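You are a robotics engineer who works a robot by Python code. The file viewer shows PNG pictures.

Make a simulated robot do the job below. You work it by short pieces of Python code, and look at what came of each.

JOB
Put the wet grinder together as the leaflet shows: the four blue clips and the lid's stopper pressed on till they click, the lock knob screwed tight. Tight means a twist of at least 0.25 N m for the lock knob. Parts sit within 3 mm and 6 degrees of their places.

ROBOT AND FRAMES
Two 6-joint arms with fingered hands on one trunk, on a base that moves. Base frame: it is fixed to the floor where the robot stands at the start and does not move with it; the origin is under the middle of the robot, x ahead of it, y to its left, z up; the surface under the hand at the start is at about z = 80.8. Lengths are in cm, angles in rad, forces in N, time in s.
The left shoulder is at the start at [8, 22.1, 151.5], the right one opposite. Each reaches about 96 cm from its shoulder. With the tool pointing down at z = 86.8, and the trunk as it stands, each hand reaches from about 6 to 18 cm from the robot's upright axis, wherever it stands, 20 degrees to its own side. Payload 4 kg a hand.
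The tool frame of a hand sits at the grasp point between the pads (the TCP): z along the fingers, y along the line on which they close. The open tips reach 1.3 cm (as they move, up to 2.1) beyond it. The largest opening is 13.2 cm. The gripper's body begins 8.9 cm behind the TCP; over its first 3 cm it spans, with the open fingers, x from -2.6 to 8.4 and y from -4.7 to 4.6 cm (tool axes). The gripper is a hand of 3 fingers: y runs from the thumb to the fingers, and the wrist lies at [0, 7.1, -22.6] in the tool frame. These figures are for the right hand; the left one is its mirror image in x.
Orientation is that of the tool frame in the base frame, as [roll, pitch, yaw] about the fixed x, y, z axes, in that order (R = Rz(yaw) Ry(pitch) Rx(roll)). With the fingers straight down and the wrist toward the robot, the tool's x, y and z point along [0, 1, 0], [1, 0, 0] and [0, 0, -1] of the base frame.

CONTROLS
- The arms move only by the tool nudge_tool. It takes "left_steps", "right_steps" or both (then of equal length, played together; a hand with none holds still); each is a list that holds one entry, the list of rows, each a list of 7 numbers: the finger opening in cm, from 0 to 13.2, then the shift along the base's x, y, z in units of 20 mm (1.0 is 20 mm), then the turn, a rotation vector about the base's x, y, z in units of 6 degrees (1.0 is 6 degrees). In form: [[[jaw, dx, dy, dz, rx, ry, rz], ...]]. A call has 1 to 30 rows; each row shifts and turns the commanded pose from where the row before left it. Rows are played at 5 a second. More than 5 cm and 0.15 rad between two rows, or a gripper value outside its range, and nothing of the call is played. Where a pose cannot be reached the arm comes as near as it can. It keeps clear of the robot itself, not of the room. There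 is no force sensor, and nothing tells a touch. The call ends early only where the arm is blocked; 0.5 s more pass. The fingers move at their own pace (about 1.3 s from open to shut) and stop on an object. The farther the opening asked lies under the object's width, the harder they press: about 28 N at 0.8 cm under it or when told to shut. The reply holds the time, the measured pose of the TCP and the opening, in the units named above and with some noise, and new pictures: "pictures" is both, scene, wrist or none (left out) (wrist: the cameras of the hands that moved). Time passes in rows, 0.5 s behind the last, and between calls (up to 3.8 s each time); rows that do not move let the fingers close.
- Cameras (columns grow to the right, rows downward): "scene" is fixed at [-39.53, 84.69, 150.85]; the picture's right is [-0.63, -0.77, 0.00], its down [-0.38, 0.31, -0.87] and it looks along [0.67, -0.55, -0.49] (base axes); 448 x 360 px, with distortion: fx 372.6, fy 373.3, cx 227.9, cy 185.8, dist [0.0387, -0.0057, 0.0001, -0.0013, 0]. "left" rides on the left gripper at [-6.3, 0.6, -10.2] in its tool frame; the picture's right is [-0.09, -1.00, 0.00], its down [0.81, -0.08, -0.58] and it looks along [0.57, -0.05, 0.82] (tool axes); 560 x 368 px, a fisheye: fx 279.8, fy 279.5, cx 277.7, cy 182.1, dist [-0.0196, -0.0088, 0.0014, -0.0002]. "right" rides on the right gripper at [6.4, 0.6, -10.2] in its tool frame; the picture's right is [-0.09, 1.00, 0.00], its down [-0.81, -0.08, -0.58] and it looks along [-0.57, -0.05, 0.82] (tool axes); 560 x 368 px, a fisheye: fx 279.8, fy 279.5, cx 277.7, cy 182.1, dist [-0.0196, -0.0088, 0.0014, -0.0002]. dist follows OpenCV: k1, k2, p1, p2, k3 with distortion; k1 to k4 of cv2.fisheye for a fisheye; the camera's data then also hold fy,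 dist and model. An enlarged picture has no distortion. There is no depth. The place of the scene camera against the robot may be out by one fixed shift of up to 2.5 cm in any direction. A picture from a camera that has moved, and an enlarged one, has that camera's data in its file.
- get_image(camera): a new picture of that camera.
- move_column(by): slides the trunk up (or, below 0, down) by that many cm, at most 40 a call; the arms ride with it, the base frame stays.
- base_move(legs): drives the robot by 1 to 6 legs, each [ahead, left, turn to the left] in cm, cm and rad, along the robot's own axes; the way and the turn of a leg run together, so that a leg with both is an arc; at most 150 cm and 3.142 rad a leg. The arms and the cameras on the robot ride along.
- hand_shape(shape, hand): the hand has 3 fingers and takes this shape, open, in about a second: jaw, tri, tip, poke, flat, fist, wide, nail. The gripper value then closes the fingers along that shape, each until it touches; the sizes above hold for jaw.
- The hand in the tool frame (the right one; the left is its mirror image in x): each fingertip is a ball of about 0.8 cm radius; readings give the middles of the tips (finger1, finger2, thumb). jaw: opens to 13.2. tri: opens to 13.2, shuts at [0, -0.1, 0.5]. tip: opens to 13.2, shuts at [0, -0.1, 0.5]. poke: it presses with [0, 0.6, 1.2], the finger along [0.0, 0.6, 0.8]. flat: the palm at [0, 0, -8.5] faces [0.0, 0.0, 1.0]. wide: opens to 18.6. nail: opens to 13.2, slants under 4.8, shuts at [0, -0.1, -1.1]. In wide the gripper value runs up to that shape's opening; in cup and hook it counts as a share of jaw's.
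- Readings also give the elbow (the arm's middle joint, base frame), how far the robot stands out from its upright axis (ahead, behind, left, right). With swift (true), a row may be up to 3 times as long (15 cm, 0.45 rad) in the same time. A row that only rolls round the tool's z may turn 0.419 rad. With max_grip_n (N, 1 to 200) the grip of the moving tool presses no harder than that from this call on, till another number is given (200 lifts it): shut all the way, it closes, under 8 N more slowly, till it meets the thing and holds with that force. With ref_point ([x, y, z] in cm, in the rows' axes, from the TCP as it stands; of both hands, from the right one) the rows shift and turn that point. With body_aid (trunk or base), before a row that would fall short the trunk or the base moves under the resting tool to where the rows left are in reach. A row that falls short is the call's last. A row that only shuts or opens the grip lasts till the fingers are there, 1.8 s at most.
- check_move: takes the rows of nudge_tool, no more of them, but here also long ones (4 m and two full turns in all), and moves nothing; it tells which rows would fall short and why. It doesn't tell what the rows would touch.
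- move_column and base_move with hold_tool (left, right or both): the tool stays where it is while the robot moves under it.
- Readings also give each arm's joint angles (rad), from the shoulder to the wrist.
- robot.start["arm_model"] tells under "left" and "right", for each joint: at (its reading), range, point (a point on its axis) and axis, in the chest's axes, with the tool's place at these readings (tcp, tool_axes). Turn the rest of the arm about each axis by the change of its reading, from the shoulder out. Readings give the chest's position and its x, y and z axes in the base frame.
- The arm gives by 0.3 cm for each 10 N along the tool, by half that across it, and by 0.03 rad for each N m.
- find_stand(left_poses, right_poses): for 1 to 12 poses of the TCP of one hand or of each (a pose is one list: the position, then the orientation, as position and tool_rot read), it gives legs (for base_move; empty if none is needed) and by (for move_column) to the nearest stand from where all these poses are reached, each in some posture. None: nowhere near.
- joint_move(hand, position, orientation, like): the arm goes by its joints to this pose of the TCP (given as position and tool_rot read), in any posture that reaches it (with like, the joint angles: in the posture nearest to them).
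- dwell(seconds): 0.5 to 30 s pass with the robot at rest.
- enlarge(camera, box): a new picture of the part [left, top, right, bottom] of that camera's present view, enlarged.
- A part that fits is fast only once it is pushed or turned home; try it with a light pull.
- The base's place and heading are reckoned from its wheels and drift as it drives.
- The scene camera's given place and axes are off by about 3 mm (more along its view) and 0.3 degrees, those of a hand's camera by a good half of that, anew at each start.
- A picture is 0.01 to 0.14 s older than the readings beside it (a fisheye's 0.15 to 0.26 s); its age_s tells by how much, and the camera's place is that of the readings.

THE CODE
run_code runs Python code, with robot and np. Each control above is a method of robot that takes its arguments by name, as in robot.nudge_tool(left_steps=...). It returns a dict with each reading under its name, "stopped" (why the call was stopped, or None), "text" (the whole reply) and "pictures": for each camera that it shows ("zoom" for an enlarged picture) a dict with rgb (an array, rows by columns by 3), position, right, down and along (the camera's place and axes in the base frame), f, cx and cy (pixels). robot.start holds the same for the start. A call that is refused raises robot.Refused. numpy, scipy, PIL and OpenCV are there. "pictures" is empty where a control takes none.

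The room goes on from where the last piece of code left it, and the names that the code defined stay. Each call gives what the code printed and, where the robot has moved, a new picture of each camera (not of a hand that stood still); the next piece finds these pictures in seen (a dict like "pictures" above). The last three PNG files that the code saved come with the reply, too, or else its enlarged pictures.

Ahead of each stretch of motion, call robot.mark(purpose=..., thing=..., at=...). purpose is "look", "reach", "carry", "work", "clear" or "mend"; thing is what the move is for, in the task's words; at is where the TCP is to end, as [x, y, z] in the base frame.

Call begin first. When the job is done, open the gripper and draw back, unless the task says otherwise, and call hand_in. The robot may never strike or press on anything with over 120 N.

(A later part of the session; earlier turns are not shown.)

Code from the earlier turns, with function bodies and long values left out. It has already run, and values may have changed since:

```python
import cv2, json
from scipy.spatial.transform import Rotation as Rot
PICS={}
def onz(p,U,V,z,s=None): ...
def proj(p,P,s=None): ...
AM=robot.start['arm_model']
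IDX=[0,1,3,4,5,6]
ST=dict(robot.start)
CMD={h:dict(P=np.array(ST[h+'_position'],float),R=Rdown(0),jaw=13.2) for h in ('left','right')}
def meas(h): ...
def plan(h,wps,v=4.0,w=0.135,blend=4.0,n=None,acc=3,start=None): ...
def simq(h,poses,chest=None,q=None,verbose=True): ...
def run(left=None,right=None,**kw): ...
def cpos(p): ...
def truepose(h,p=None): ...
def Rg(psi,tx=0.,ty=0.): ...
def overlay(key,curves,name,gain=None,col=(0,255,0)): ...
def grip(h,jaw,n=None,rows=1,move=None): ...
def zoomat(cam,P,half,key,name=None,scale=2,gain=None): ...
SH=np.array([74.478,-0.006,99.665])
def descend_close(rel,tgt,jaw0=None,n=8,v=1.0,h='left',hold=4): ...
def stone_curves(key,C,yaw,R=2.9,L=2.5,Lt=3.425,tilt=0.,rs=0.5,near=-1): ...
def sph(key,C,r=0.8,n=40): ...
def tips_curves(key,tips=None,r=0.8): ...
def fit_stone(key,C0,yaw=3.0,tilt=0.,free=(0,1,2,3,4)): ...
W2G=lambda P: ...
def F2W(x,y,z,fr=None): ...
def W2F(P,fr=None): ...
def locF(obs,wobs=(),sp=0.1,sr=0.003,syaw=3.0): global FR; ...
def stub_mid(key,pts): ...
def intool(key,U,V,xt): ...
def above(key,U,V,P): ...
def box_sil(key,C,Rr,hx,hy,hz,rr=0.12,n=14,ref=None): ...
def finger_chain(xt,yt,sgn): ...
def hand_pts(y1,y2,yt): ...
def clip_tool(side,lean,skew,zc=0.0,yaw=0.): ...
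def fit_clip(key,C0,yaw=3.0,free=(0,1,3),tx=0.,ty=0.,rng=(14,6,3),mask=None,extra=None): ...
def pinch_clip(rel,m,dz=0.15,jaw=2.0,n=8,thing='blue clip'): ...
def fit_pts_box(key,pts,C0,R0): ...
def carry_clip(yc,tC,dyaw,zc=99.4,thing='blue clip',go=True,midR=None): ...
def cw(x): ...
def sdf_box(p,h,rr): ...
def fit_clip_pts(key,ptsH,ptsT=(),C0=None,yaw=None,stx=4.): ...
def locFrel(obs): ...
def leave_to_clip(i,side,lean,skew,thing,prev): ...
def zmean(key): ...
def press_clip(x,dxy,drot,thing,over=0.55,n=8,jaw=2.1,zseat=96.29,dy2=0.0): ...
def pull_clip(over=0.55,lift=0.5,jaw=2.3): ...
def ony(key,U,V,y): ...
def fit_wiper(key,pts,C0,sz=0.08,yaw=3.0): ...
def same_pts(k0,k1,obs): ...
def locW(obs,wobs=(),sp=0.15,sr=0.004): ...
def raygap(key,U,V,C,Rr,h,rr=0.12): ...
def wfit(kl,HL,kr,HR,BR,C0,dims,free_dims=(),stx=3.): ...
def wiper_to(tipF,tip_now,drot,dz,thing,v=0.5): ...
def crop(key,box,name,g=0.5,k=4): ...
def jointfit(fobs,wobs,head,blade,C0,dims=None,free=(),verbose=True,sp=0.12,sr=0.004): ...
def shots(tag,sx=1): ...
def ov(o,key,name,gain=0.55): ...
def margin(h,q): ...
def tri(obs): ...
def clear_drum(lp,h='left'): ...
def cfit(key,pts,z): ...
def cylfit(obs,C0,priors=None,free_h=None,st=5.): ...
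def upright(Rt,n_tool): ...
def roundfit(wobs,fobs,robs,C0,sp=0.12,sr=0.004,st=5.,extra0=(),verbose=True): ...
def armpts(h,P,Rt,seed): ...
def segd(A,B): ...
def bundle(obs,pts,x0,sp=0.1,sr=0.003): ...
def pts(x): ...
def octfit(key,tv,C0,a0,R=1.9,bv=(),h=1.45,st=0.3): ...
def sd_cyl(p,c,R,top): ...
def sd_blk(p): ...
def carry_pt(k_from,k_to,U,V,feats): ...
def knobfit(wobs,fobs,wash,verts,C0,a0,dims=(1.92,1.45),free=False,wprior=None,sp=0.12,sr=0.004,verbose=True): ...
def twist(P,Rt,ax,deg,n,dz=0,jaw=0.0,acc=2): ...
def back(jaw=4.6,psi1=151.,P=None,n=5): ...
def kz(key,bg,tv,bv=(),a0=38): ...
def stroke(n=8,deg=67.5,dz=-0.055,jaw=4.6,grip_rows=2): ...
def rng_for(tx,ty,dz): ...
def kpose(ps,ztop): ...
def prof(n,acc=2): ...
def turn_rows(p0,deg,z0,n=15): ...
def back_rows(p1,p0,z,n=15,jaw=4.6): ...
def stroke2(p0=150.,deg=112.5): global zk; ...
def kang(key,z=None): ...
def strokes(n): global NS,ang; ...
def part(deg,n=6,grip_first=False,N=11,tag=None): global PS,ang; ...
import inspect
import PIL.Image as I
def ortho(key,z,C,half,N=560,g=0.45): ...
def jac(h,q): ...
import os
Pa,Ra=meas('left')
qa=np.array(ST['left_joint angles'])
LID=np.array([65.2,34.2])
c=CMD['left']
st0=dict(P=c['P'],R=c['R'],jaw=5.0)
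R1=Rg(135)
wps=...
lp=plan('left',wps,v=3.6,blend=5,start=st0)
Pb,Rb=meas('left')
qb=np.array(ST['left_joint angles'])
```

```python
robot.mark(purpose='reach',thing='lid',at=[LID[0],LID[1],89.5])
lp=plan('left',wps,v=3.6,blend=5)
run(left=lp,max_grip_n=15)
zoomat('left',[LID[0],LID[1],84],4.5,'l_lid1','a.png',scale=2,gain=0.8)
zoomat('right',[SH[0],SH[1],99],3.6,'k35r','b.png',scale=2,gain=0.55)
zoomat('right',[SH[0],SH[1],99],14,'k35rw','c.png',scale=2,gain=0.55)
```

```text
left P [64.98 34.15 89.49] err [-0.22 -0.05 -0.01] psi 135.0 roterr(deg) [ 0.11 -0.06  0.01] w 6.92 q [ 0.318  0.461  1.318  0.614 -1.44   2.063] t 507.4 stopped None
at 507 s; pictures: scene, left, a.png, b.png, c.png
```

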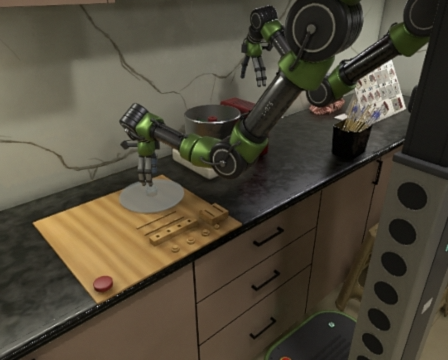

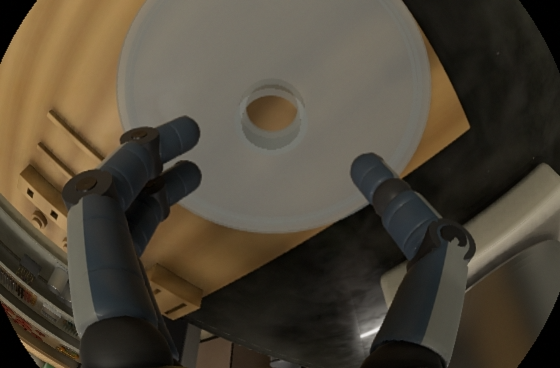

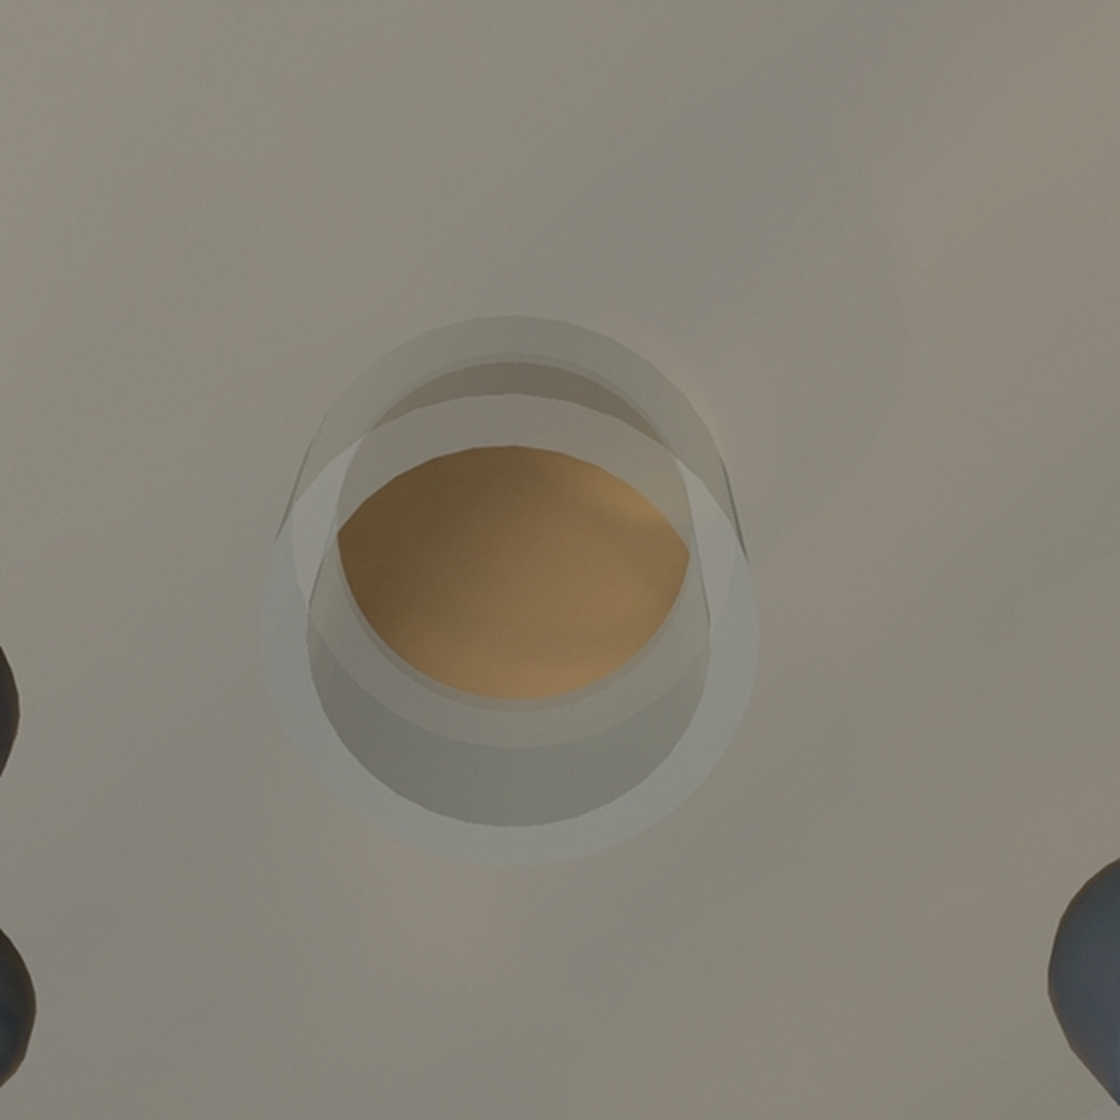

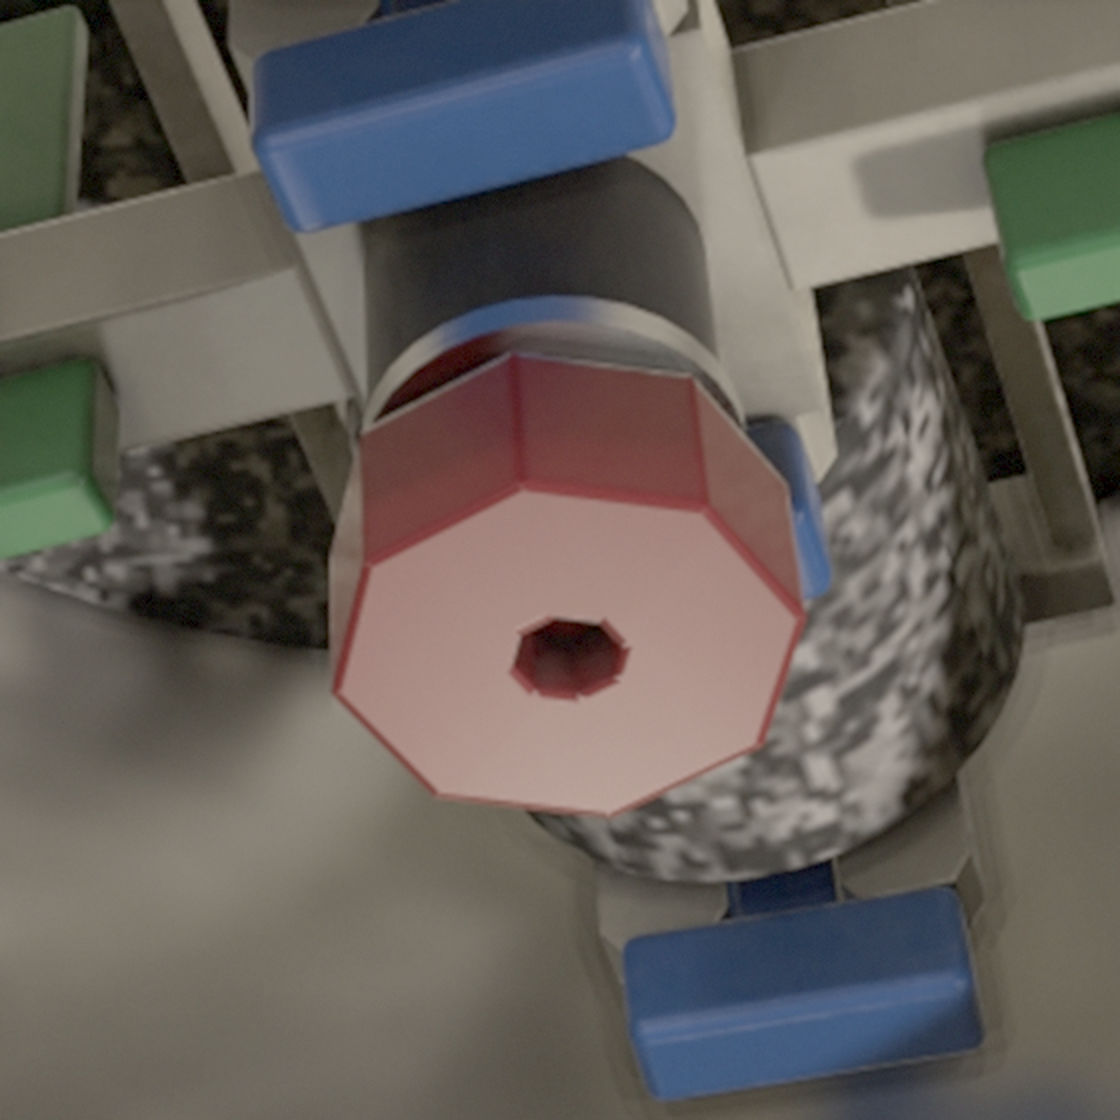

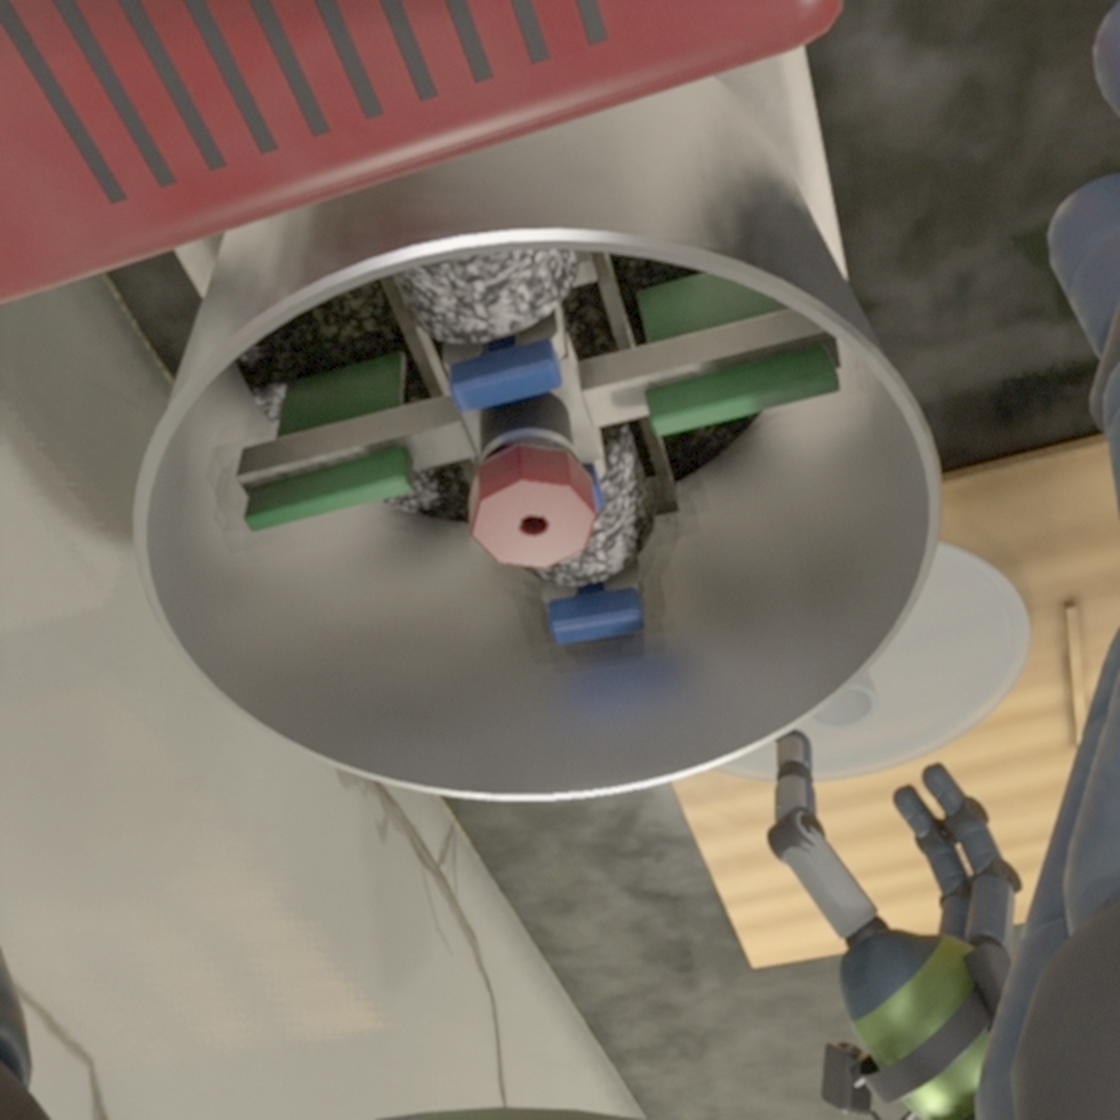

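```python
from scipy.optimize import least_squares
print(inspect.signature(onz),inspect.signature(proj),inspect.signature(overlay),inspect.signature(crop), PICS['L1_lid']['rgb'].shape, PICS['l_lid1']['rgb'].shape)
k1=1100/PICS['L1_lid']['rgb'].shape[1]
obs=[('l_lid1',2,'to',[(260,622),(510,864),(760,630),(510,394),(290,510),(730,520),(350,803),(680,797)]),
     ('l_lid1',2,'ti',[(309,630),(510,826),(711,640),(510,446),(338,532),(690,552)]),
     ('l_lid1',2,'bo',[(515,316),(325,415),(705,425),(520,748)]),
     ('l_lid1',2,'bi',[(515,352),(515,712)]),
     ('l_lid1',2,'ui',[(515,362),(515,700)]),
     ('L1_lid',k1,'to',[(440,397),(496,460),(400,573),(347,505),(380,423),(470,530)]),
     ('L1_lid',k1,'ti',[(440,412),(482,465),(402,558),(361,503)]),
     ('L1_lid',k1,'bo',[(320,505),(350,430),(340,558)]),
     ('s_lid2',2,'to',[(385,335),(440,304),(490,330)])]
def resid(x,use):
    cx,cy,zt,Ro,Ri,h,t=x; out=[]
    for k,s,w,pts in obs:
        if k not in use: continue
        z={'t':zt,'b':zt-h,'u':zt-h-t}[w[0]]; R=Ro if w[1]=='o' else Ri
        for u,v in pts:
            q=onz(PICS[k],u,v,z,s); out.append((np.hypot(q[0]-cx,q[1]-cy)-R)*(1 if k=='l_lid1' else 0.5))
    return np.array(out)
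s=least_squares(resid,[65.2,34.2,85,2.05,1.65,2.2,0.3],args=(['l_lid1','L1_lid'],)); print(s.x,np.abs(s.fun).max(),s.fun.round(2))
zoomat('left',[LID[0],LID[1],83],15,'l_lid1w','a.png',scale=2,gain=0.9)
```

```text
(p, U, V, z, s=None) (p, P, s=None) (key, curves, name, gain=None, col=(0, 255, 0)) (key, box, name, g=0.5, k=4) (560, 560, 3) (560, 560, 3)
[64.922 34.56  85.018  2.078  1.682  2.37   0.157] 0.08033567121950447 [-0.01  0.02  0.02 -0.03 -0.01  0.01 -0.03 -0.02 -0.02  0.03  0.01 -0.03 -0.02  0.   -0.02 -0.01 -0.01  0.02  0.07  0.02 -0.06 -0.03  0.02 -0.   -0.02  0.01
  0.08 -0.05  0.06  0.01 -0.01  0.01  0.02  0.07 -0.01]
at 507 s; pictures: a.png
```

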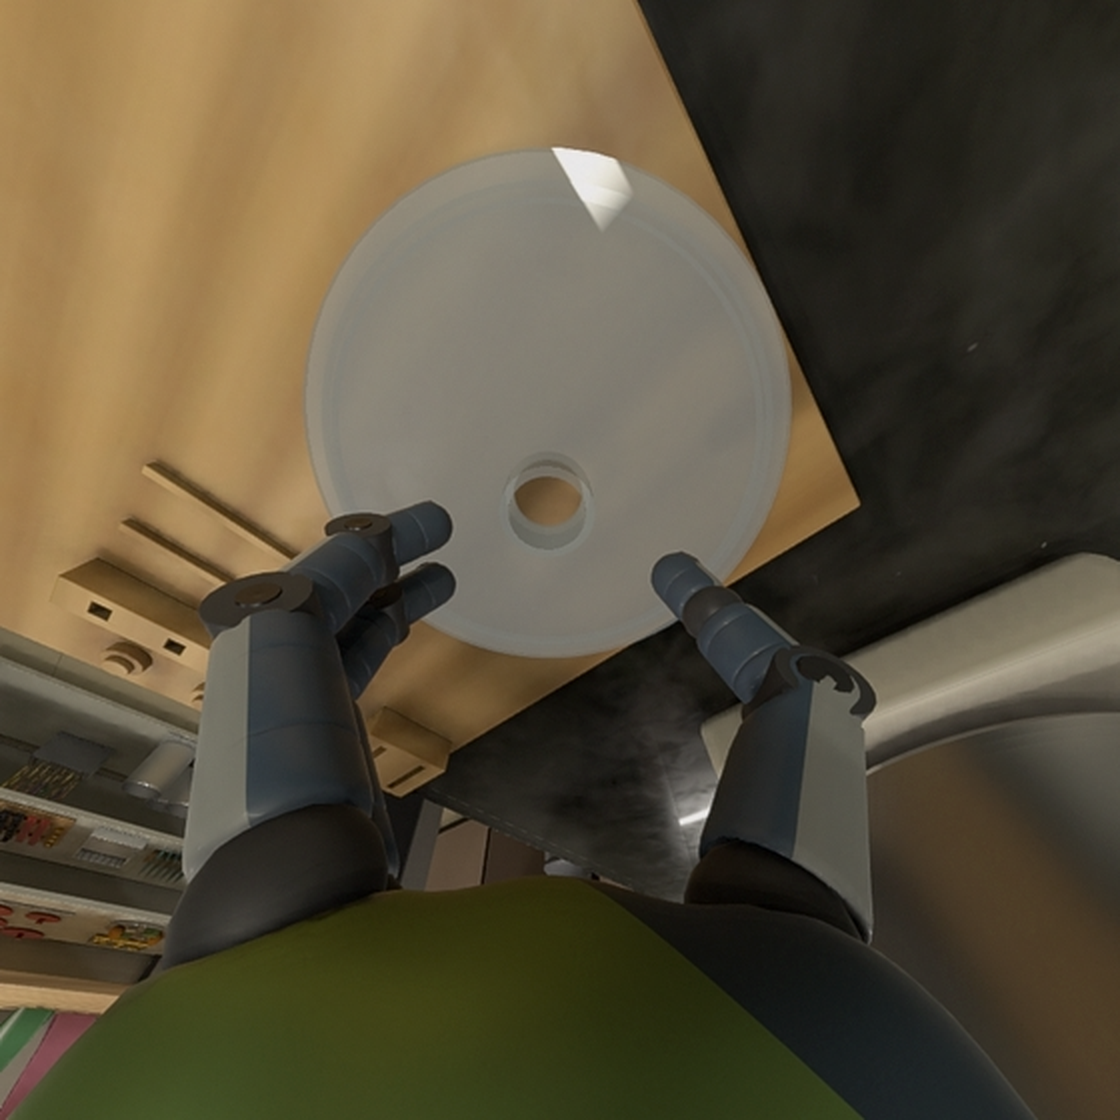

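```python
NK=np.array([64.922,34.56,85.018])
def stretch(key,name,k=2,lo=2,hi=98,box=None):
    a=PICS[key]['rgb'].astype(float)
    g=a if box is None else a[box[1]:box[3],box[0]:box[2]]
    l,h=np.percentile(g,lo,axis=(0,1)),np.percentile(g,hi,axis=(0,1))
    b=np.clip((a-l)/(h-l),0,1)*255
    I.fromarray(cv2.resize(b.astype(np.uint8),None,fx=k,fy=k,interpolation=cv2.INTER_CUBIC)).save(name)
zoomat('left',[NK[0]+7.5,NK[1]-7.5,82.3],3.0,'l_sk1',None); stretch('l_sk1','a.png',lo=15,hi=85)
zoomat('left',[NK[0]-7.5,NK[1]+7.5,82.3],3.0,'l_sk2',None); stretch('l_sk2','b.png',lo=5,hi=70)
zoomat('left',[NK[0]-7.5,NK[1]-7.5,82.3],3.0,'l_sk3',None); stretch('l_sk3','c.png',lo=15,hi=85)
p=PICS['l_lid1w']
print([ (np.hypot(*(onz(p,u,v,82.65,2)-NK)[:2])).round(2) for u,v in [(305,400),(550,148),(791,400),(550,658),(380,215),(720,225)]])
```

```text
[np.float64(11.04), np.float64(11.11), np.float64(11.09), np.float64(11.11), np.float64(11.11), np.float64(11.11)]
at 507 s; pictures: a.png, b.png, c.png
```

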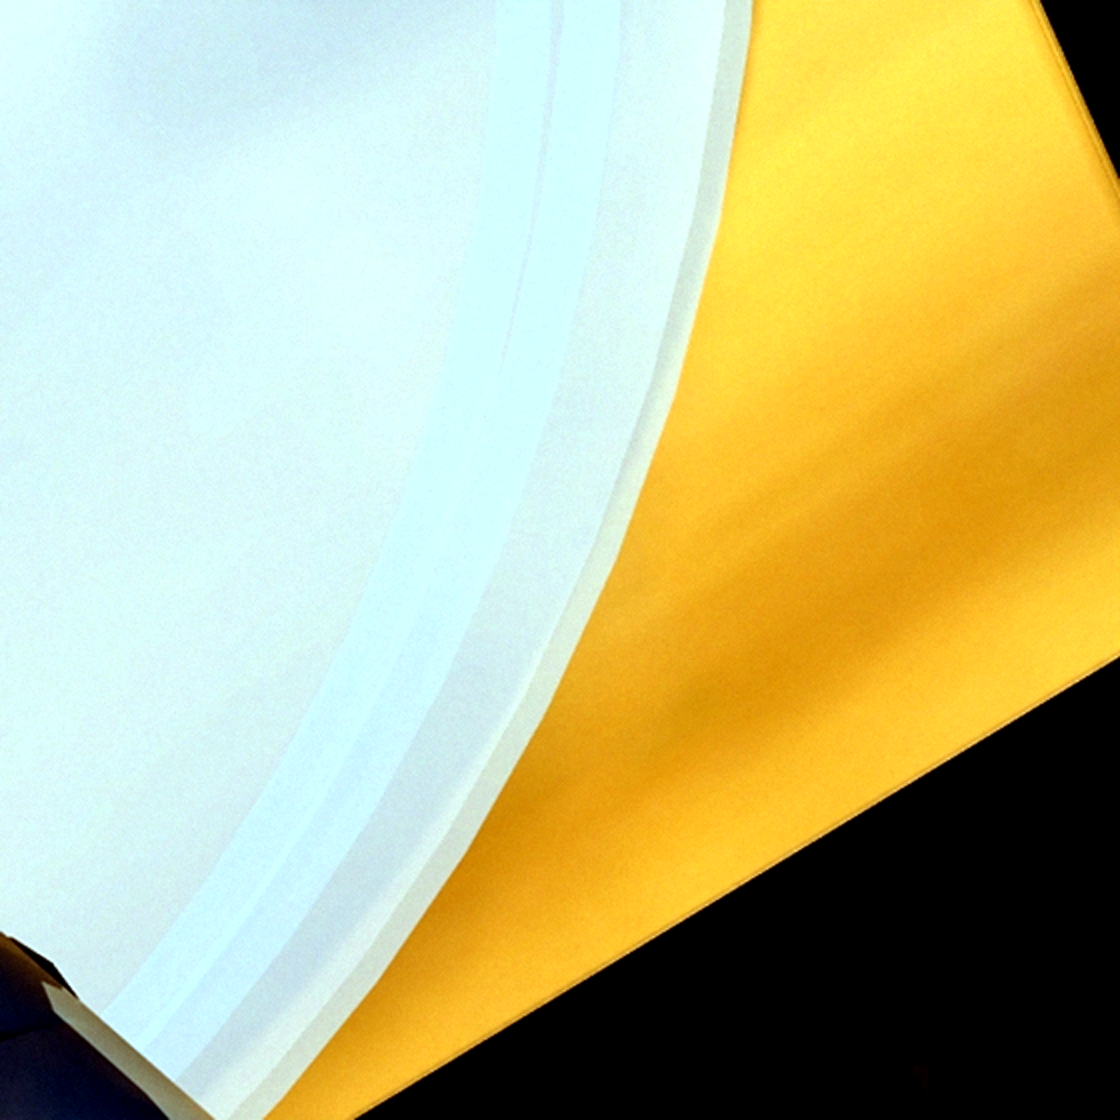

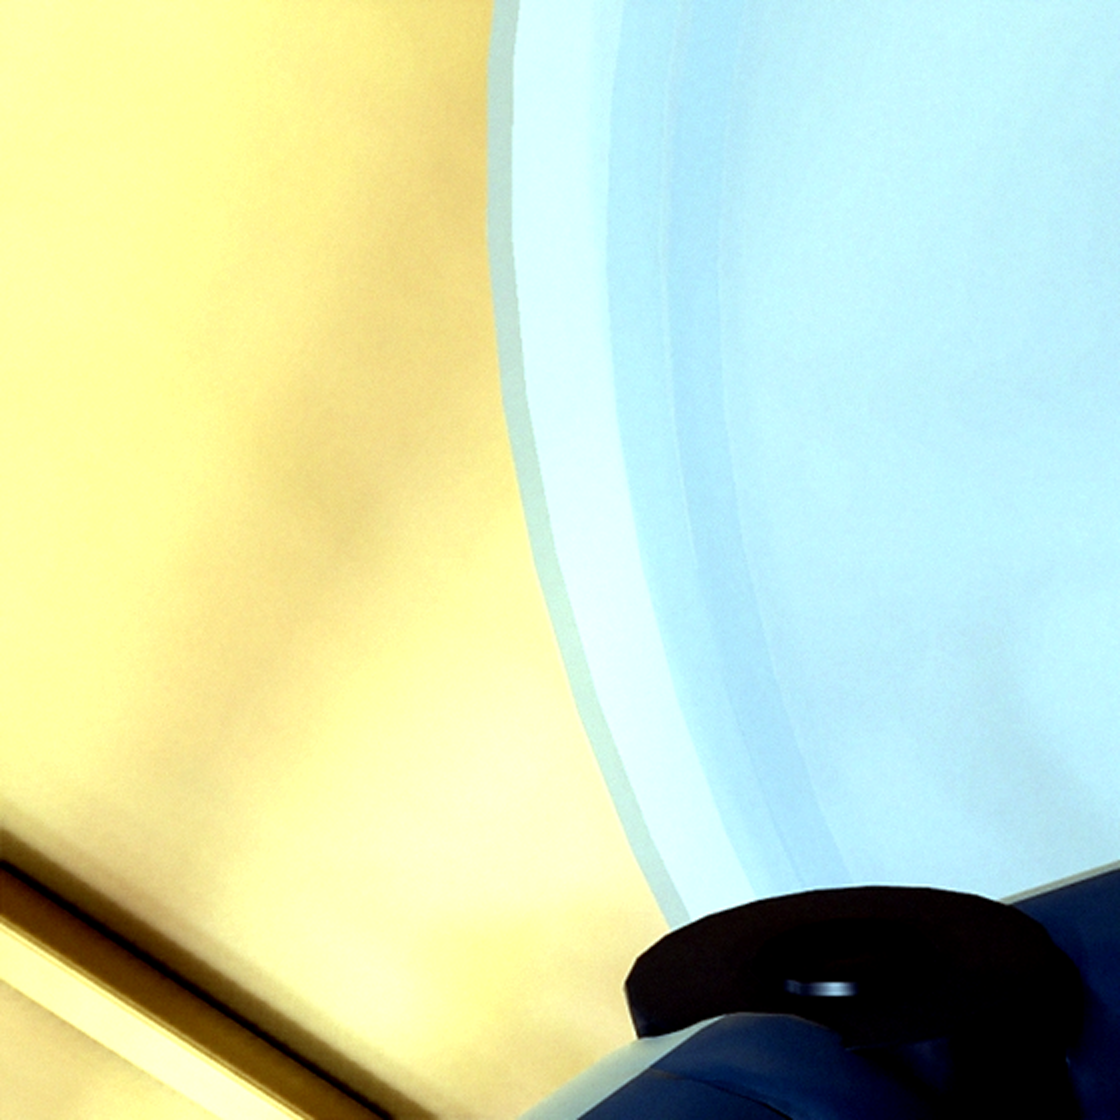

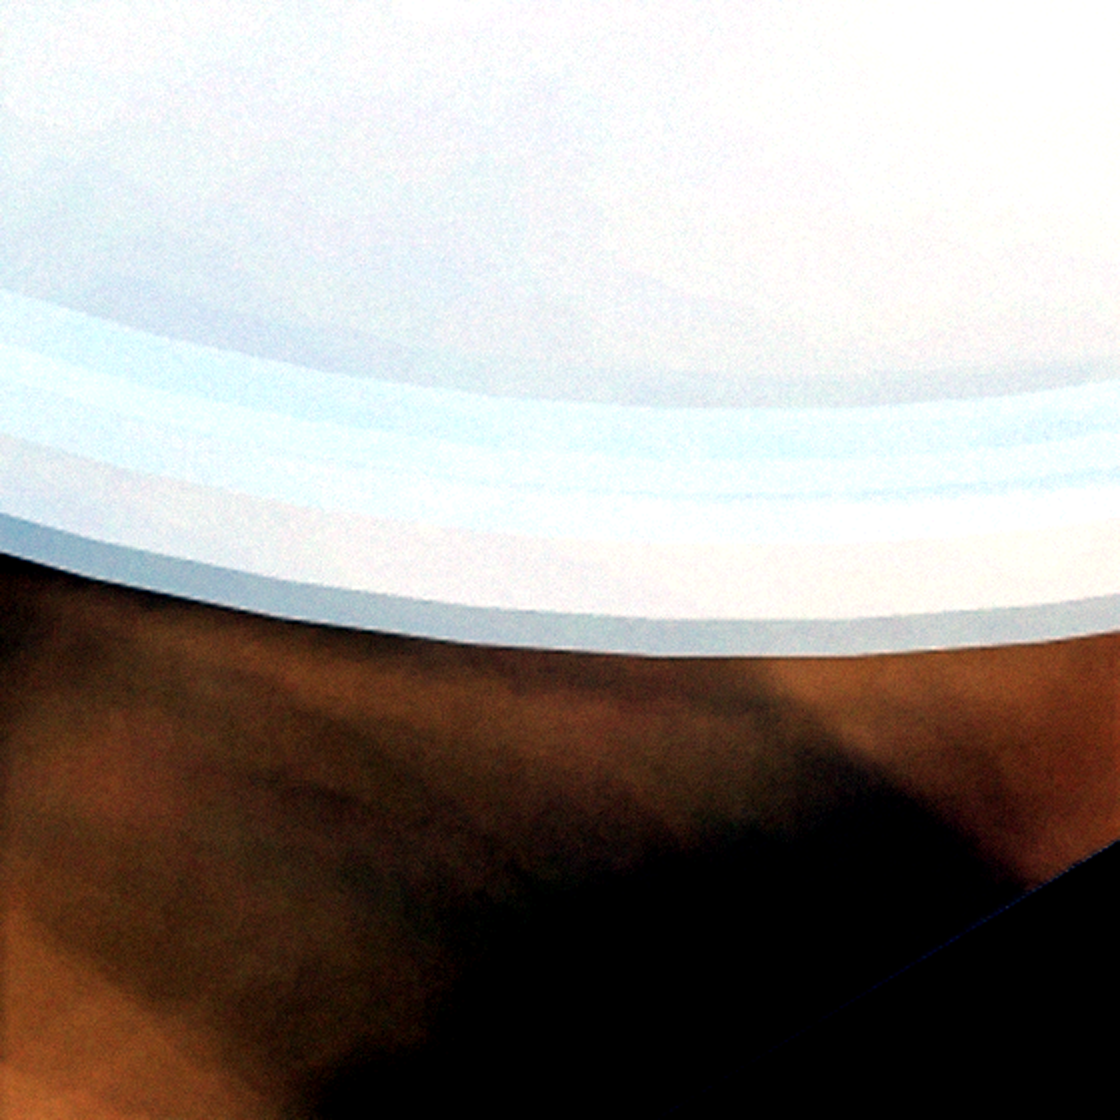

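```python
for key,pts in (('l_sk2',[(488,250),(513,250),(608,250),(665,250),(675,250),(720,250)]),('l_sk3',[(740,657),(740,620),(740,543),(740,497),(740,460),(740,408)]),('l_sk1',[(738,120),(715,120),(610,120),(552,120),(490,120)])):
    p=PICS[key]; print(key)
    for u,v in pts: print((u,v),[float(np.hypot(*(onz(p,u,v,z,2)-NK)[:2]).round(2)) for z in (82.65,82.4,82.0,81.8,81.6,81.4)])
p=PICS['k35rw']
print(cfit('k35rw',[(147,530),(540,248),(930,490),(540,794),(250,350),(830,320),(300,730),(800,715)],102.0) if False else '')
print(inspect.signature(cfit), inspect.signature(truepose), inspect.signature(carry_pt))
print(cpos(PICS['l_lid1']), meas('left'))
```

```text
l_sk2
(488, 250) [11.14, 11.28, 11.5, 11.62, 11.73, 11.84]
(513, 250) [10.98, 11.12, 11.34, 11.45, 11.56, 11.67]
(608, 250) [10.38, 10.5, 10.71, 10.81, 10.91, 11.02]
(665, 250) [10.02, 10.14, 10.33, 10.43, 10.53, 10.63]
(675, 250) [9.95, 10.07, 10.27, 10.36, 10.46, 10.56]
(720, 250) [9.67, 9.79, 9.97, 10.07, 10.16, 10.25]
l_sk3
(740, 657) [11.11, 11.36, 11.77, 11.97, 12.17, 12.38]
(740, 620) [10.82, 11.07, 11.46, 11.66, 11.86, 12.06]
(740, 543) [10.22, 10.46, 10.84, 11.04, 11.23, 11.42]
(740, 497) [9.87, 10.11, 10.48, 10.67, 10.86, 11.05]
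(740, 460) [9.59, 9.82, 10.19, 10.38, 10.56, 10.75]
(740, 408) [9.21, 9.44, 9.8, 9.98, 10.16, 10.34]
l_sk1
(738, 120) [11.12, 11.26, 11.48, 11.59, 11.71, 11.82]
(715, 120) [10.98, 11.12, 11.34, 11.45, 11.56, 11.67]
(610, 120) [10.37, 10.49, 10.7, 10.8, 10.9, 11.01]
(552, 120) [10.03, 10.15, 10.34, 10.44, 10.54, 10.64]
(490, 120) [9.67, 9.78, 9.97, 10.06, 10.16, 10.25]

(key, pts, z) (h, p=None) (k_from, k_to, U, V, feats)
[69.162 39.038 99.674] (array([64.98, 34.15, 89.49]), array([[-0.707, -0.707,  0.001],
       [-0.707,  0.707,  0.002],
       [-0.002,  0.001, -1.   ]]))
at 507 s; pictures: none, as the robot has not moved
```

```python
Pm,Rmm=meas('left'); rel=np.array([NK[0],NK[1],84.0])-Pm; print(rel)
robot.mark(purpose='reach',thing='lid',at=[NK[0],NK[1],84.45])
descend_close(rel,[0,0.08,0.45],jaw0=5.6,n=14,v=1.2,hold=3)
zoomat('left',[NK[0],NK[1],84],4.0,'l_lid2','a.png',scale=2,gain=0.8)
zoomat('left',[NK[0],NK[1],83],15,'l_lid2w','b.png',scale=2,gain=0.9)
```

```text
[-0.058  0.41  -5.49 ]
left P [64.99 34.47 84.49] err [-0.209 -0.083  0.03 ] psi 135.0 roterr(deg) [0.11 0.11 0.01] w 3.45 q [ 0.323  0.463  1.166  0.632 -1.323  1.97 ] t 511.0 stopped None
[[-1.17, 2.39, 0.51], [1.23, 2.46, 0.43], [0.01, -2.46, 0.46]]
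at 511 s; pictures: scene, left, a.png, b.png
```

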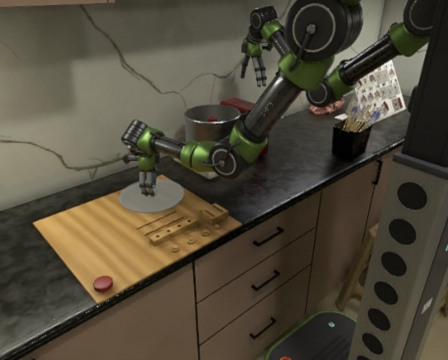

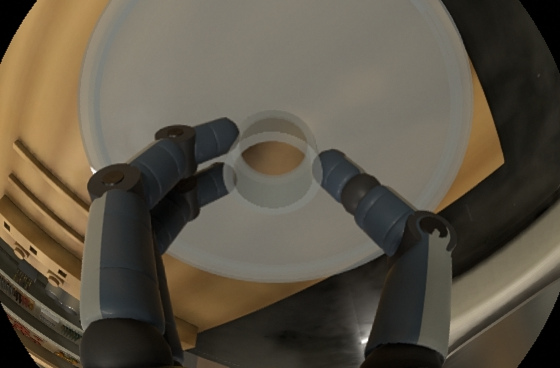

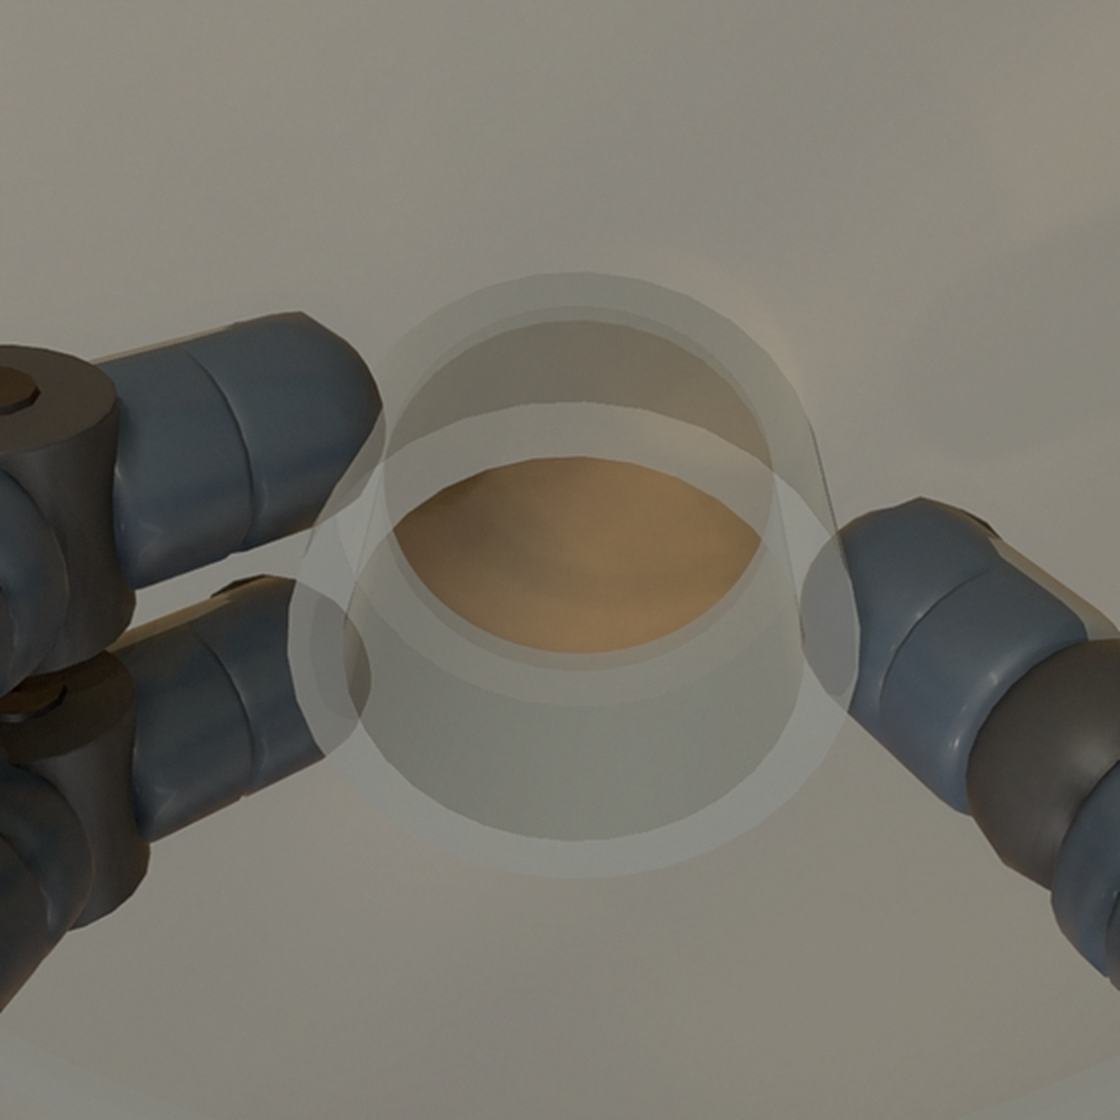

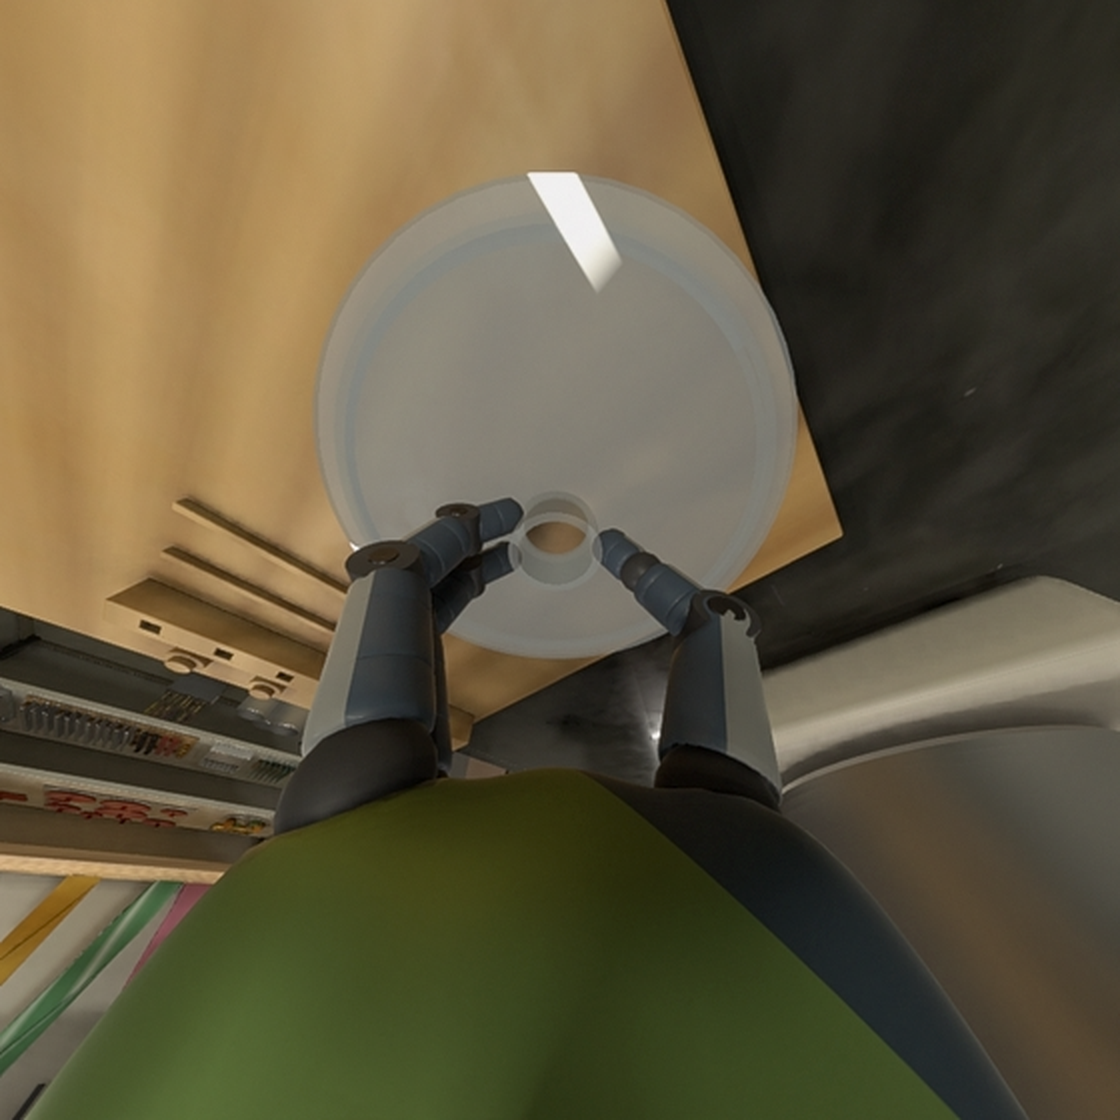

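```python
c=CMD['left']; R1=c['R']
G=np.array([SH[0]+0.2,SH[1]+0.1,106.0])
wps=[(c['P']+[0,0,5],None,None),([67.0,28.0,104],None,None),([70.0,17.0,109.0],None,None),([G[0],G[1]+1.0,108.5],None,None),(G,None,None)]
lp=plan('left',wps,v=3.0,blend=4,acc=4)
simq('left',lp); PP=np.array([p[0] for p in lp]); print(np.c_[PP,np.hypot(PP[:,0]-SH[0],PP[:,1]-SH[1])-22.4,PP[:,2]-2.9-102].round(1))
```

```text
left rows 21 max ik err 0.00 at 3 
 min [-0.265  0.478  1.1    0.338 -1.665  1.967] 
 max [ 0.328  0.862  1.532  0.637 -1.329  2.653] 
 end [-0.265  0.852  1.1    0.338 -1.338  2.649]
[[ 65.2  34.6  85.2  13.4 -19.7]
 [ 65.2  34.6  86.7  13.4 -18.2]
 [ 65.2  34.4  88.8  13.2 -16.1]
 [ 65.5  33.6  91.6  12.4 -13.3]
 [ 65.8  32.4  94.2  11.2 -10.7]
 [ 66.1  31.2  96.9   9.9  -8. ]
 [ 66.4  30.   99.5   8.7  -5.4]
 [ 66.8  28.7 102.1   7.3  -2.8]
 [ 67.3  26.9 104.1   5.4  -0.8]
 [ 67.9  24.6 105.6   3.    0.7]
 [ 68.6  22.  106.7   0.4   1.8]
 [ 69.4  19.4 107.9  -2.3   3. ]
 [ 70.1  16.7 108.6  -5.1   3.7]
 [ 70.9  14.  108.9  -8.    4. ]
 [ 71.7  11.2 108.8 -10.9   3.9]
 [ 72.5   8.4 108.7 -13.8   3.8]
 [ 73.4   5.5 108.6 -16.7   3.7]
 [ 74.2   2.7 108.6 -19.6   3.7]
 [ 74.6   1.  107.9 -21.4   3. ]
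 [ 74.7   0.4 106.7 -22.    1.8]
 [ 74.7   0.1 106.  -22.2   1.1]]
at 511 s; pictures: none, as the robot has not moved
```

```python
wps=[(c['P']+[0,0,5],None,None),([66.3,30.5,105],None,None),([69.0,20.5,109.3],None,None),([G[0],G[1]+1.0,108.5],None,None),(G,None,None)]
lp=plan('left',wps,v=3.0,blend=4,acc=4)
simq('left',lp)
robot.mark(purpose='carry',thing='lid',at=G.tolist())
run(left=lp); print(ST['left_fingertips'])
zoomat('left',[SH[0],SH[1],104],15,'l_lid3w','a.png',scale=2,gain=0.7)
zoomat('right',[SH[0],SH[1],103],14,'r_lid3w','b.png',scale=2,gain=0.7)
zoomat('left',[SH[0],SH[1],105.5],4.0,'l_lid3','c.png',scale=2,gain=0.6)
```

```text
left rows 22 max ik err 0.00 at 3 
 min [-0.265  0.478  1.1    0.338 -1.708  1.967] 
 max [ 0.328  0.862  1.553  0.637 -1.329  2.653] 
 end [-0.265  0.852  1.1    0.338 -1.338  2.649]
left P [ 74.62  -0.09 105.94] err [-0.058 -0.184 -0.06 ] psi 135.0 roterr(deg) [0.19 0.02 0.01] w 3.43 q [-0.274  0.841  1.134  0.325 -1.356  2.662] t 516.5 stopped None
[[-1.17, 2.39, 0.51], [1.23, 2.46, 0.43], [0.03, -2.46, 0.33]]
at 517 s; pictures: scene, left, a.png, b.png, c.png
```

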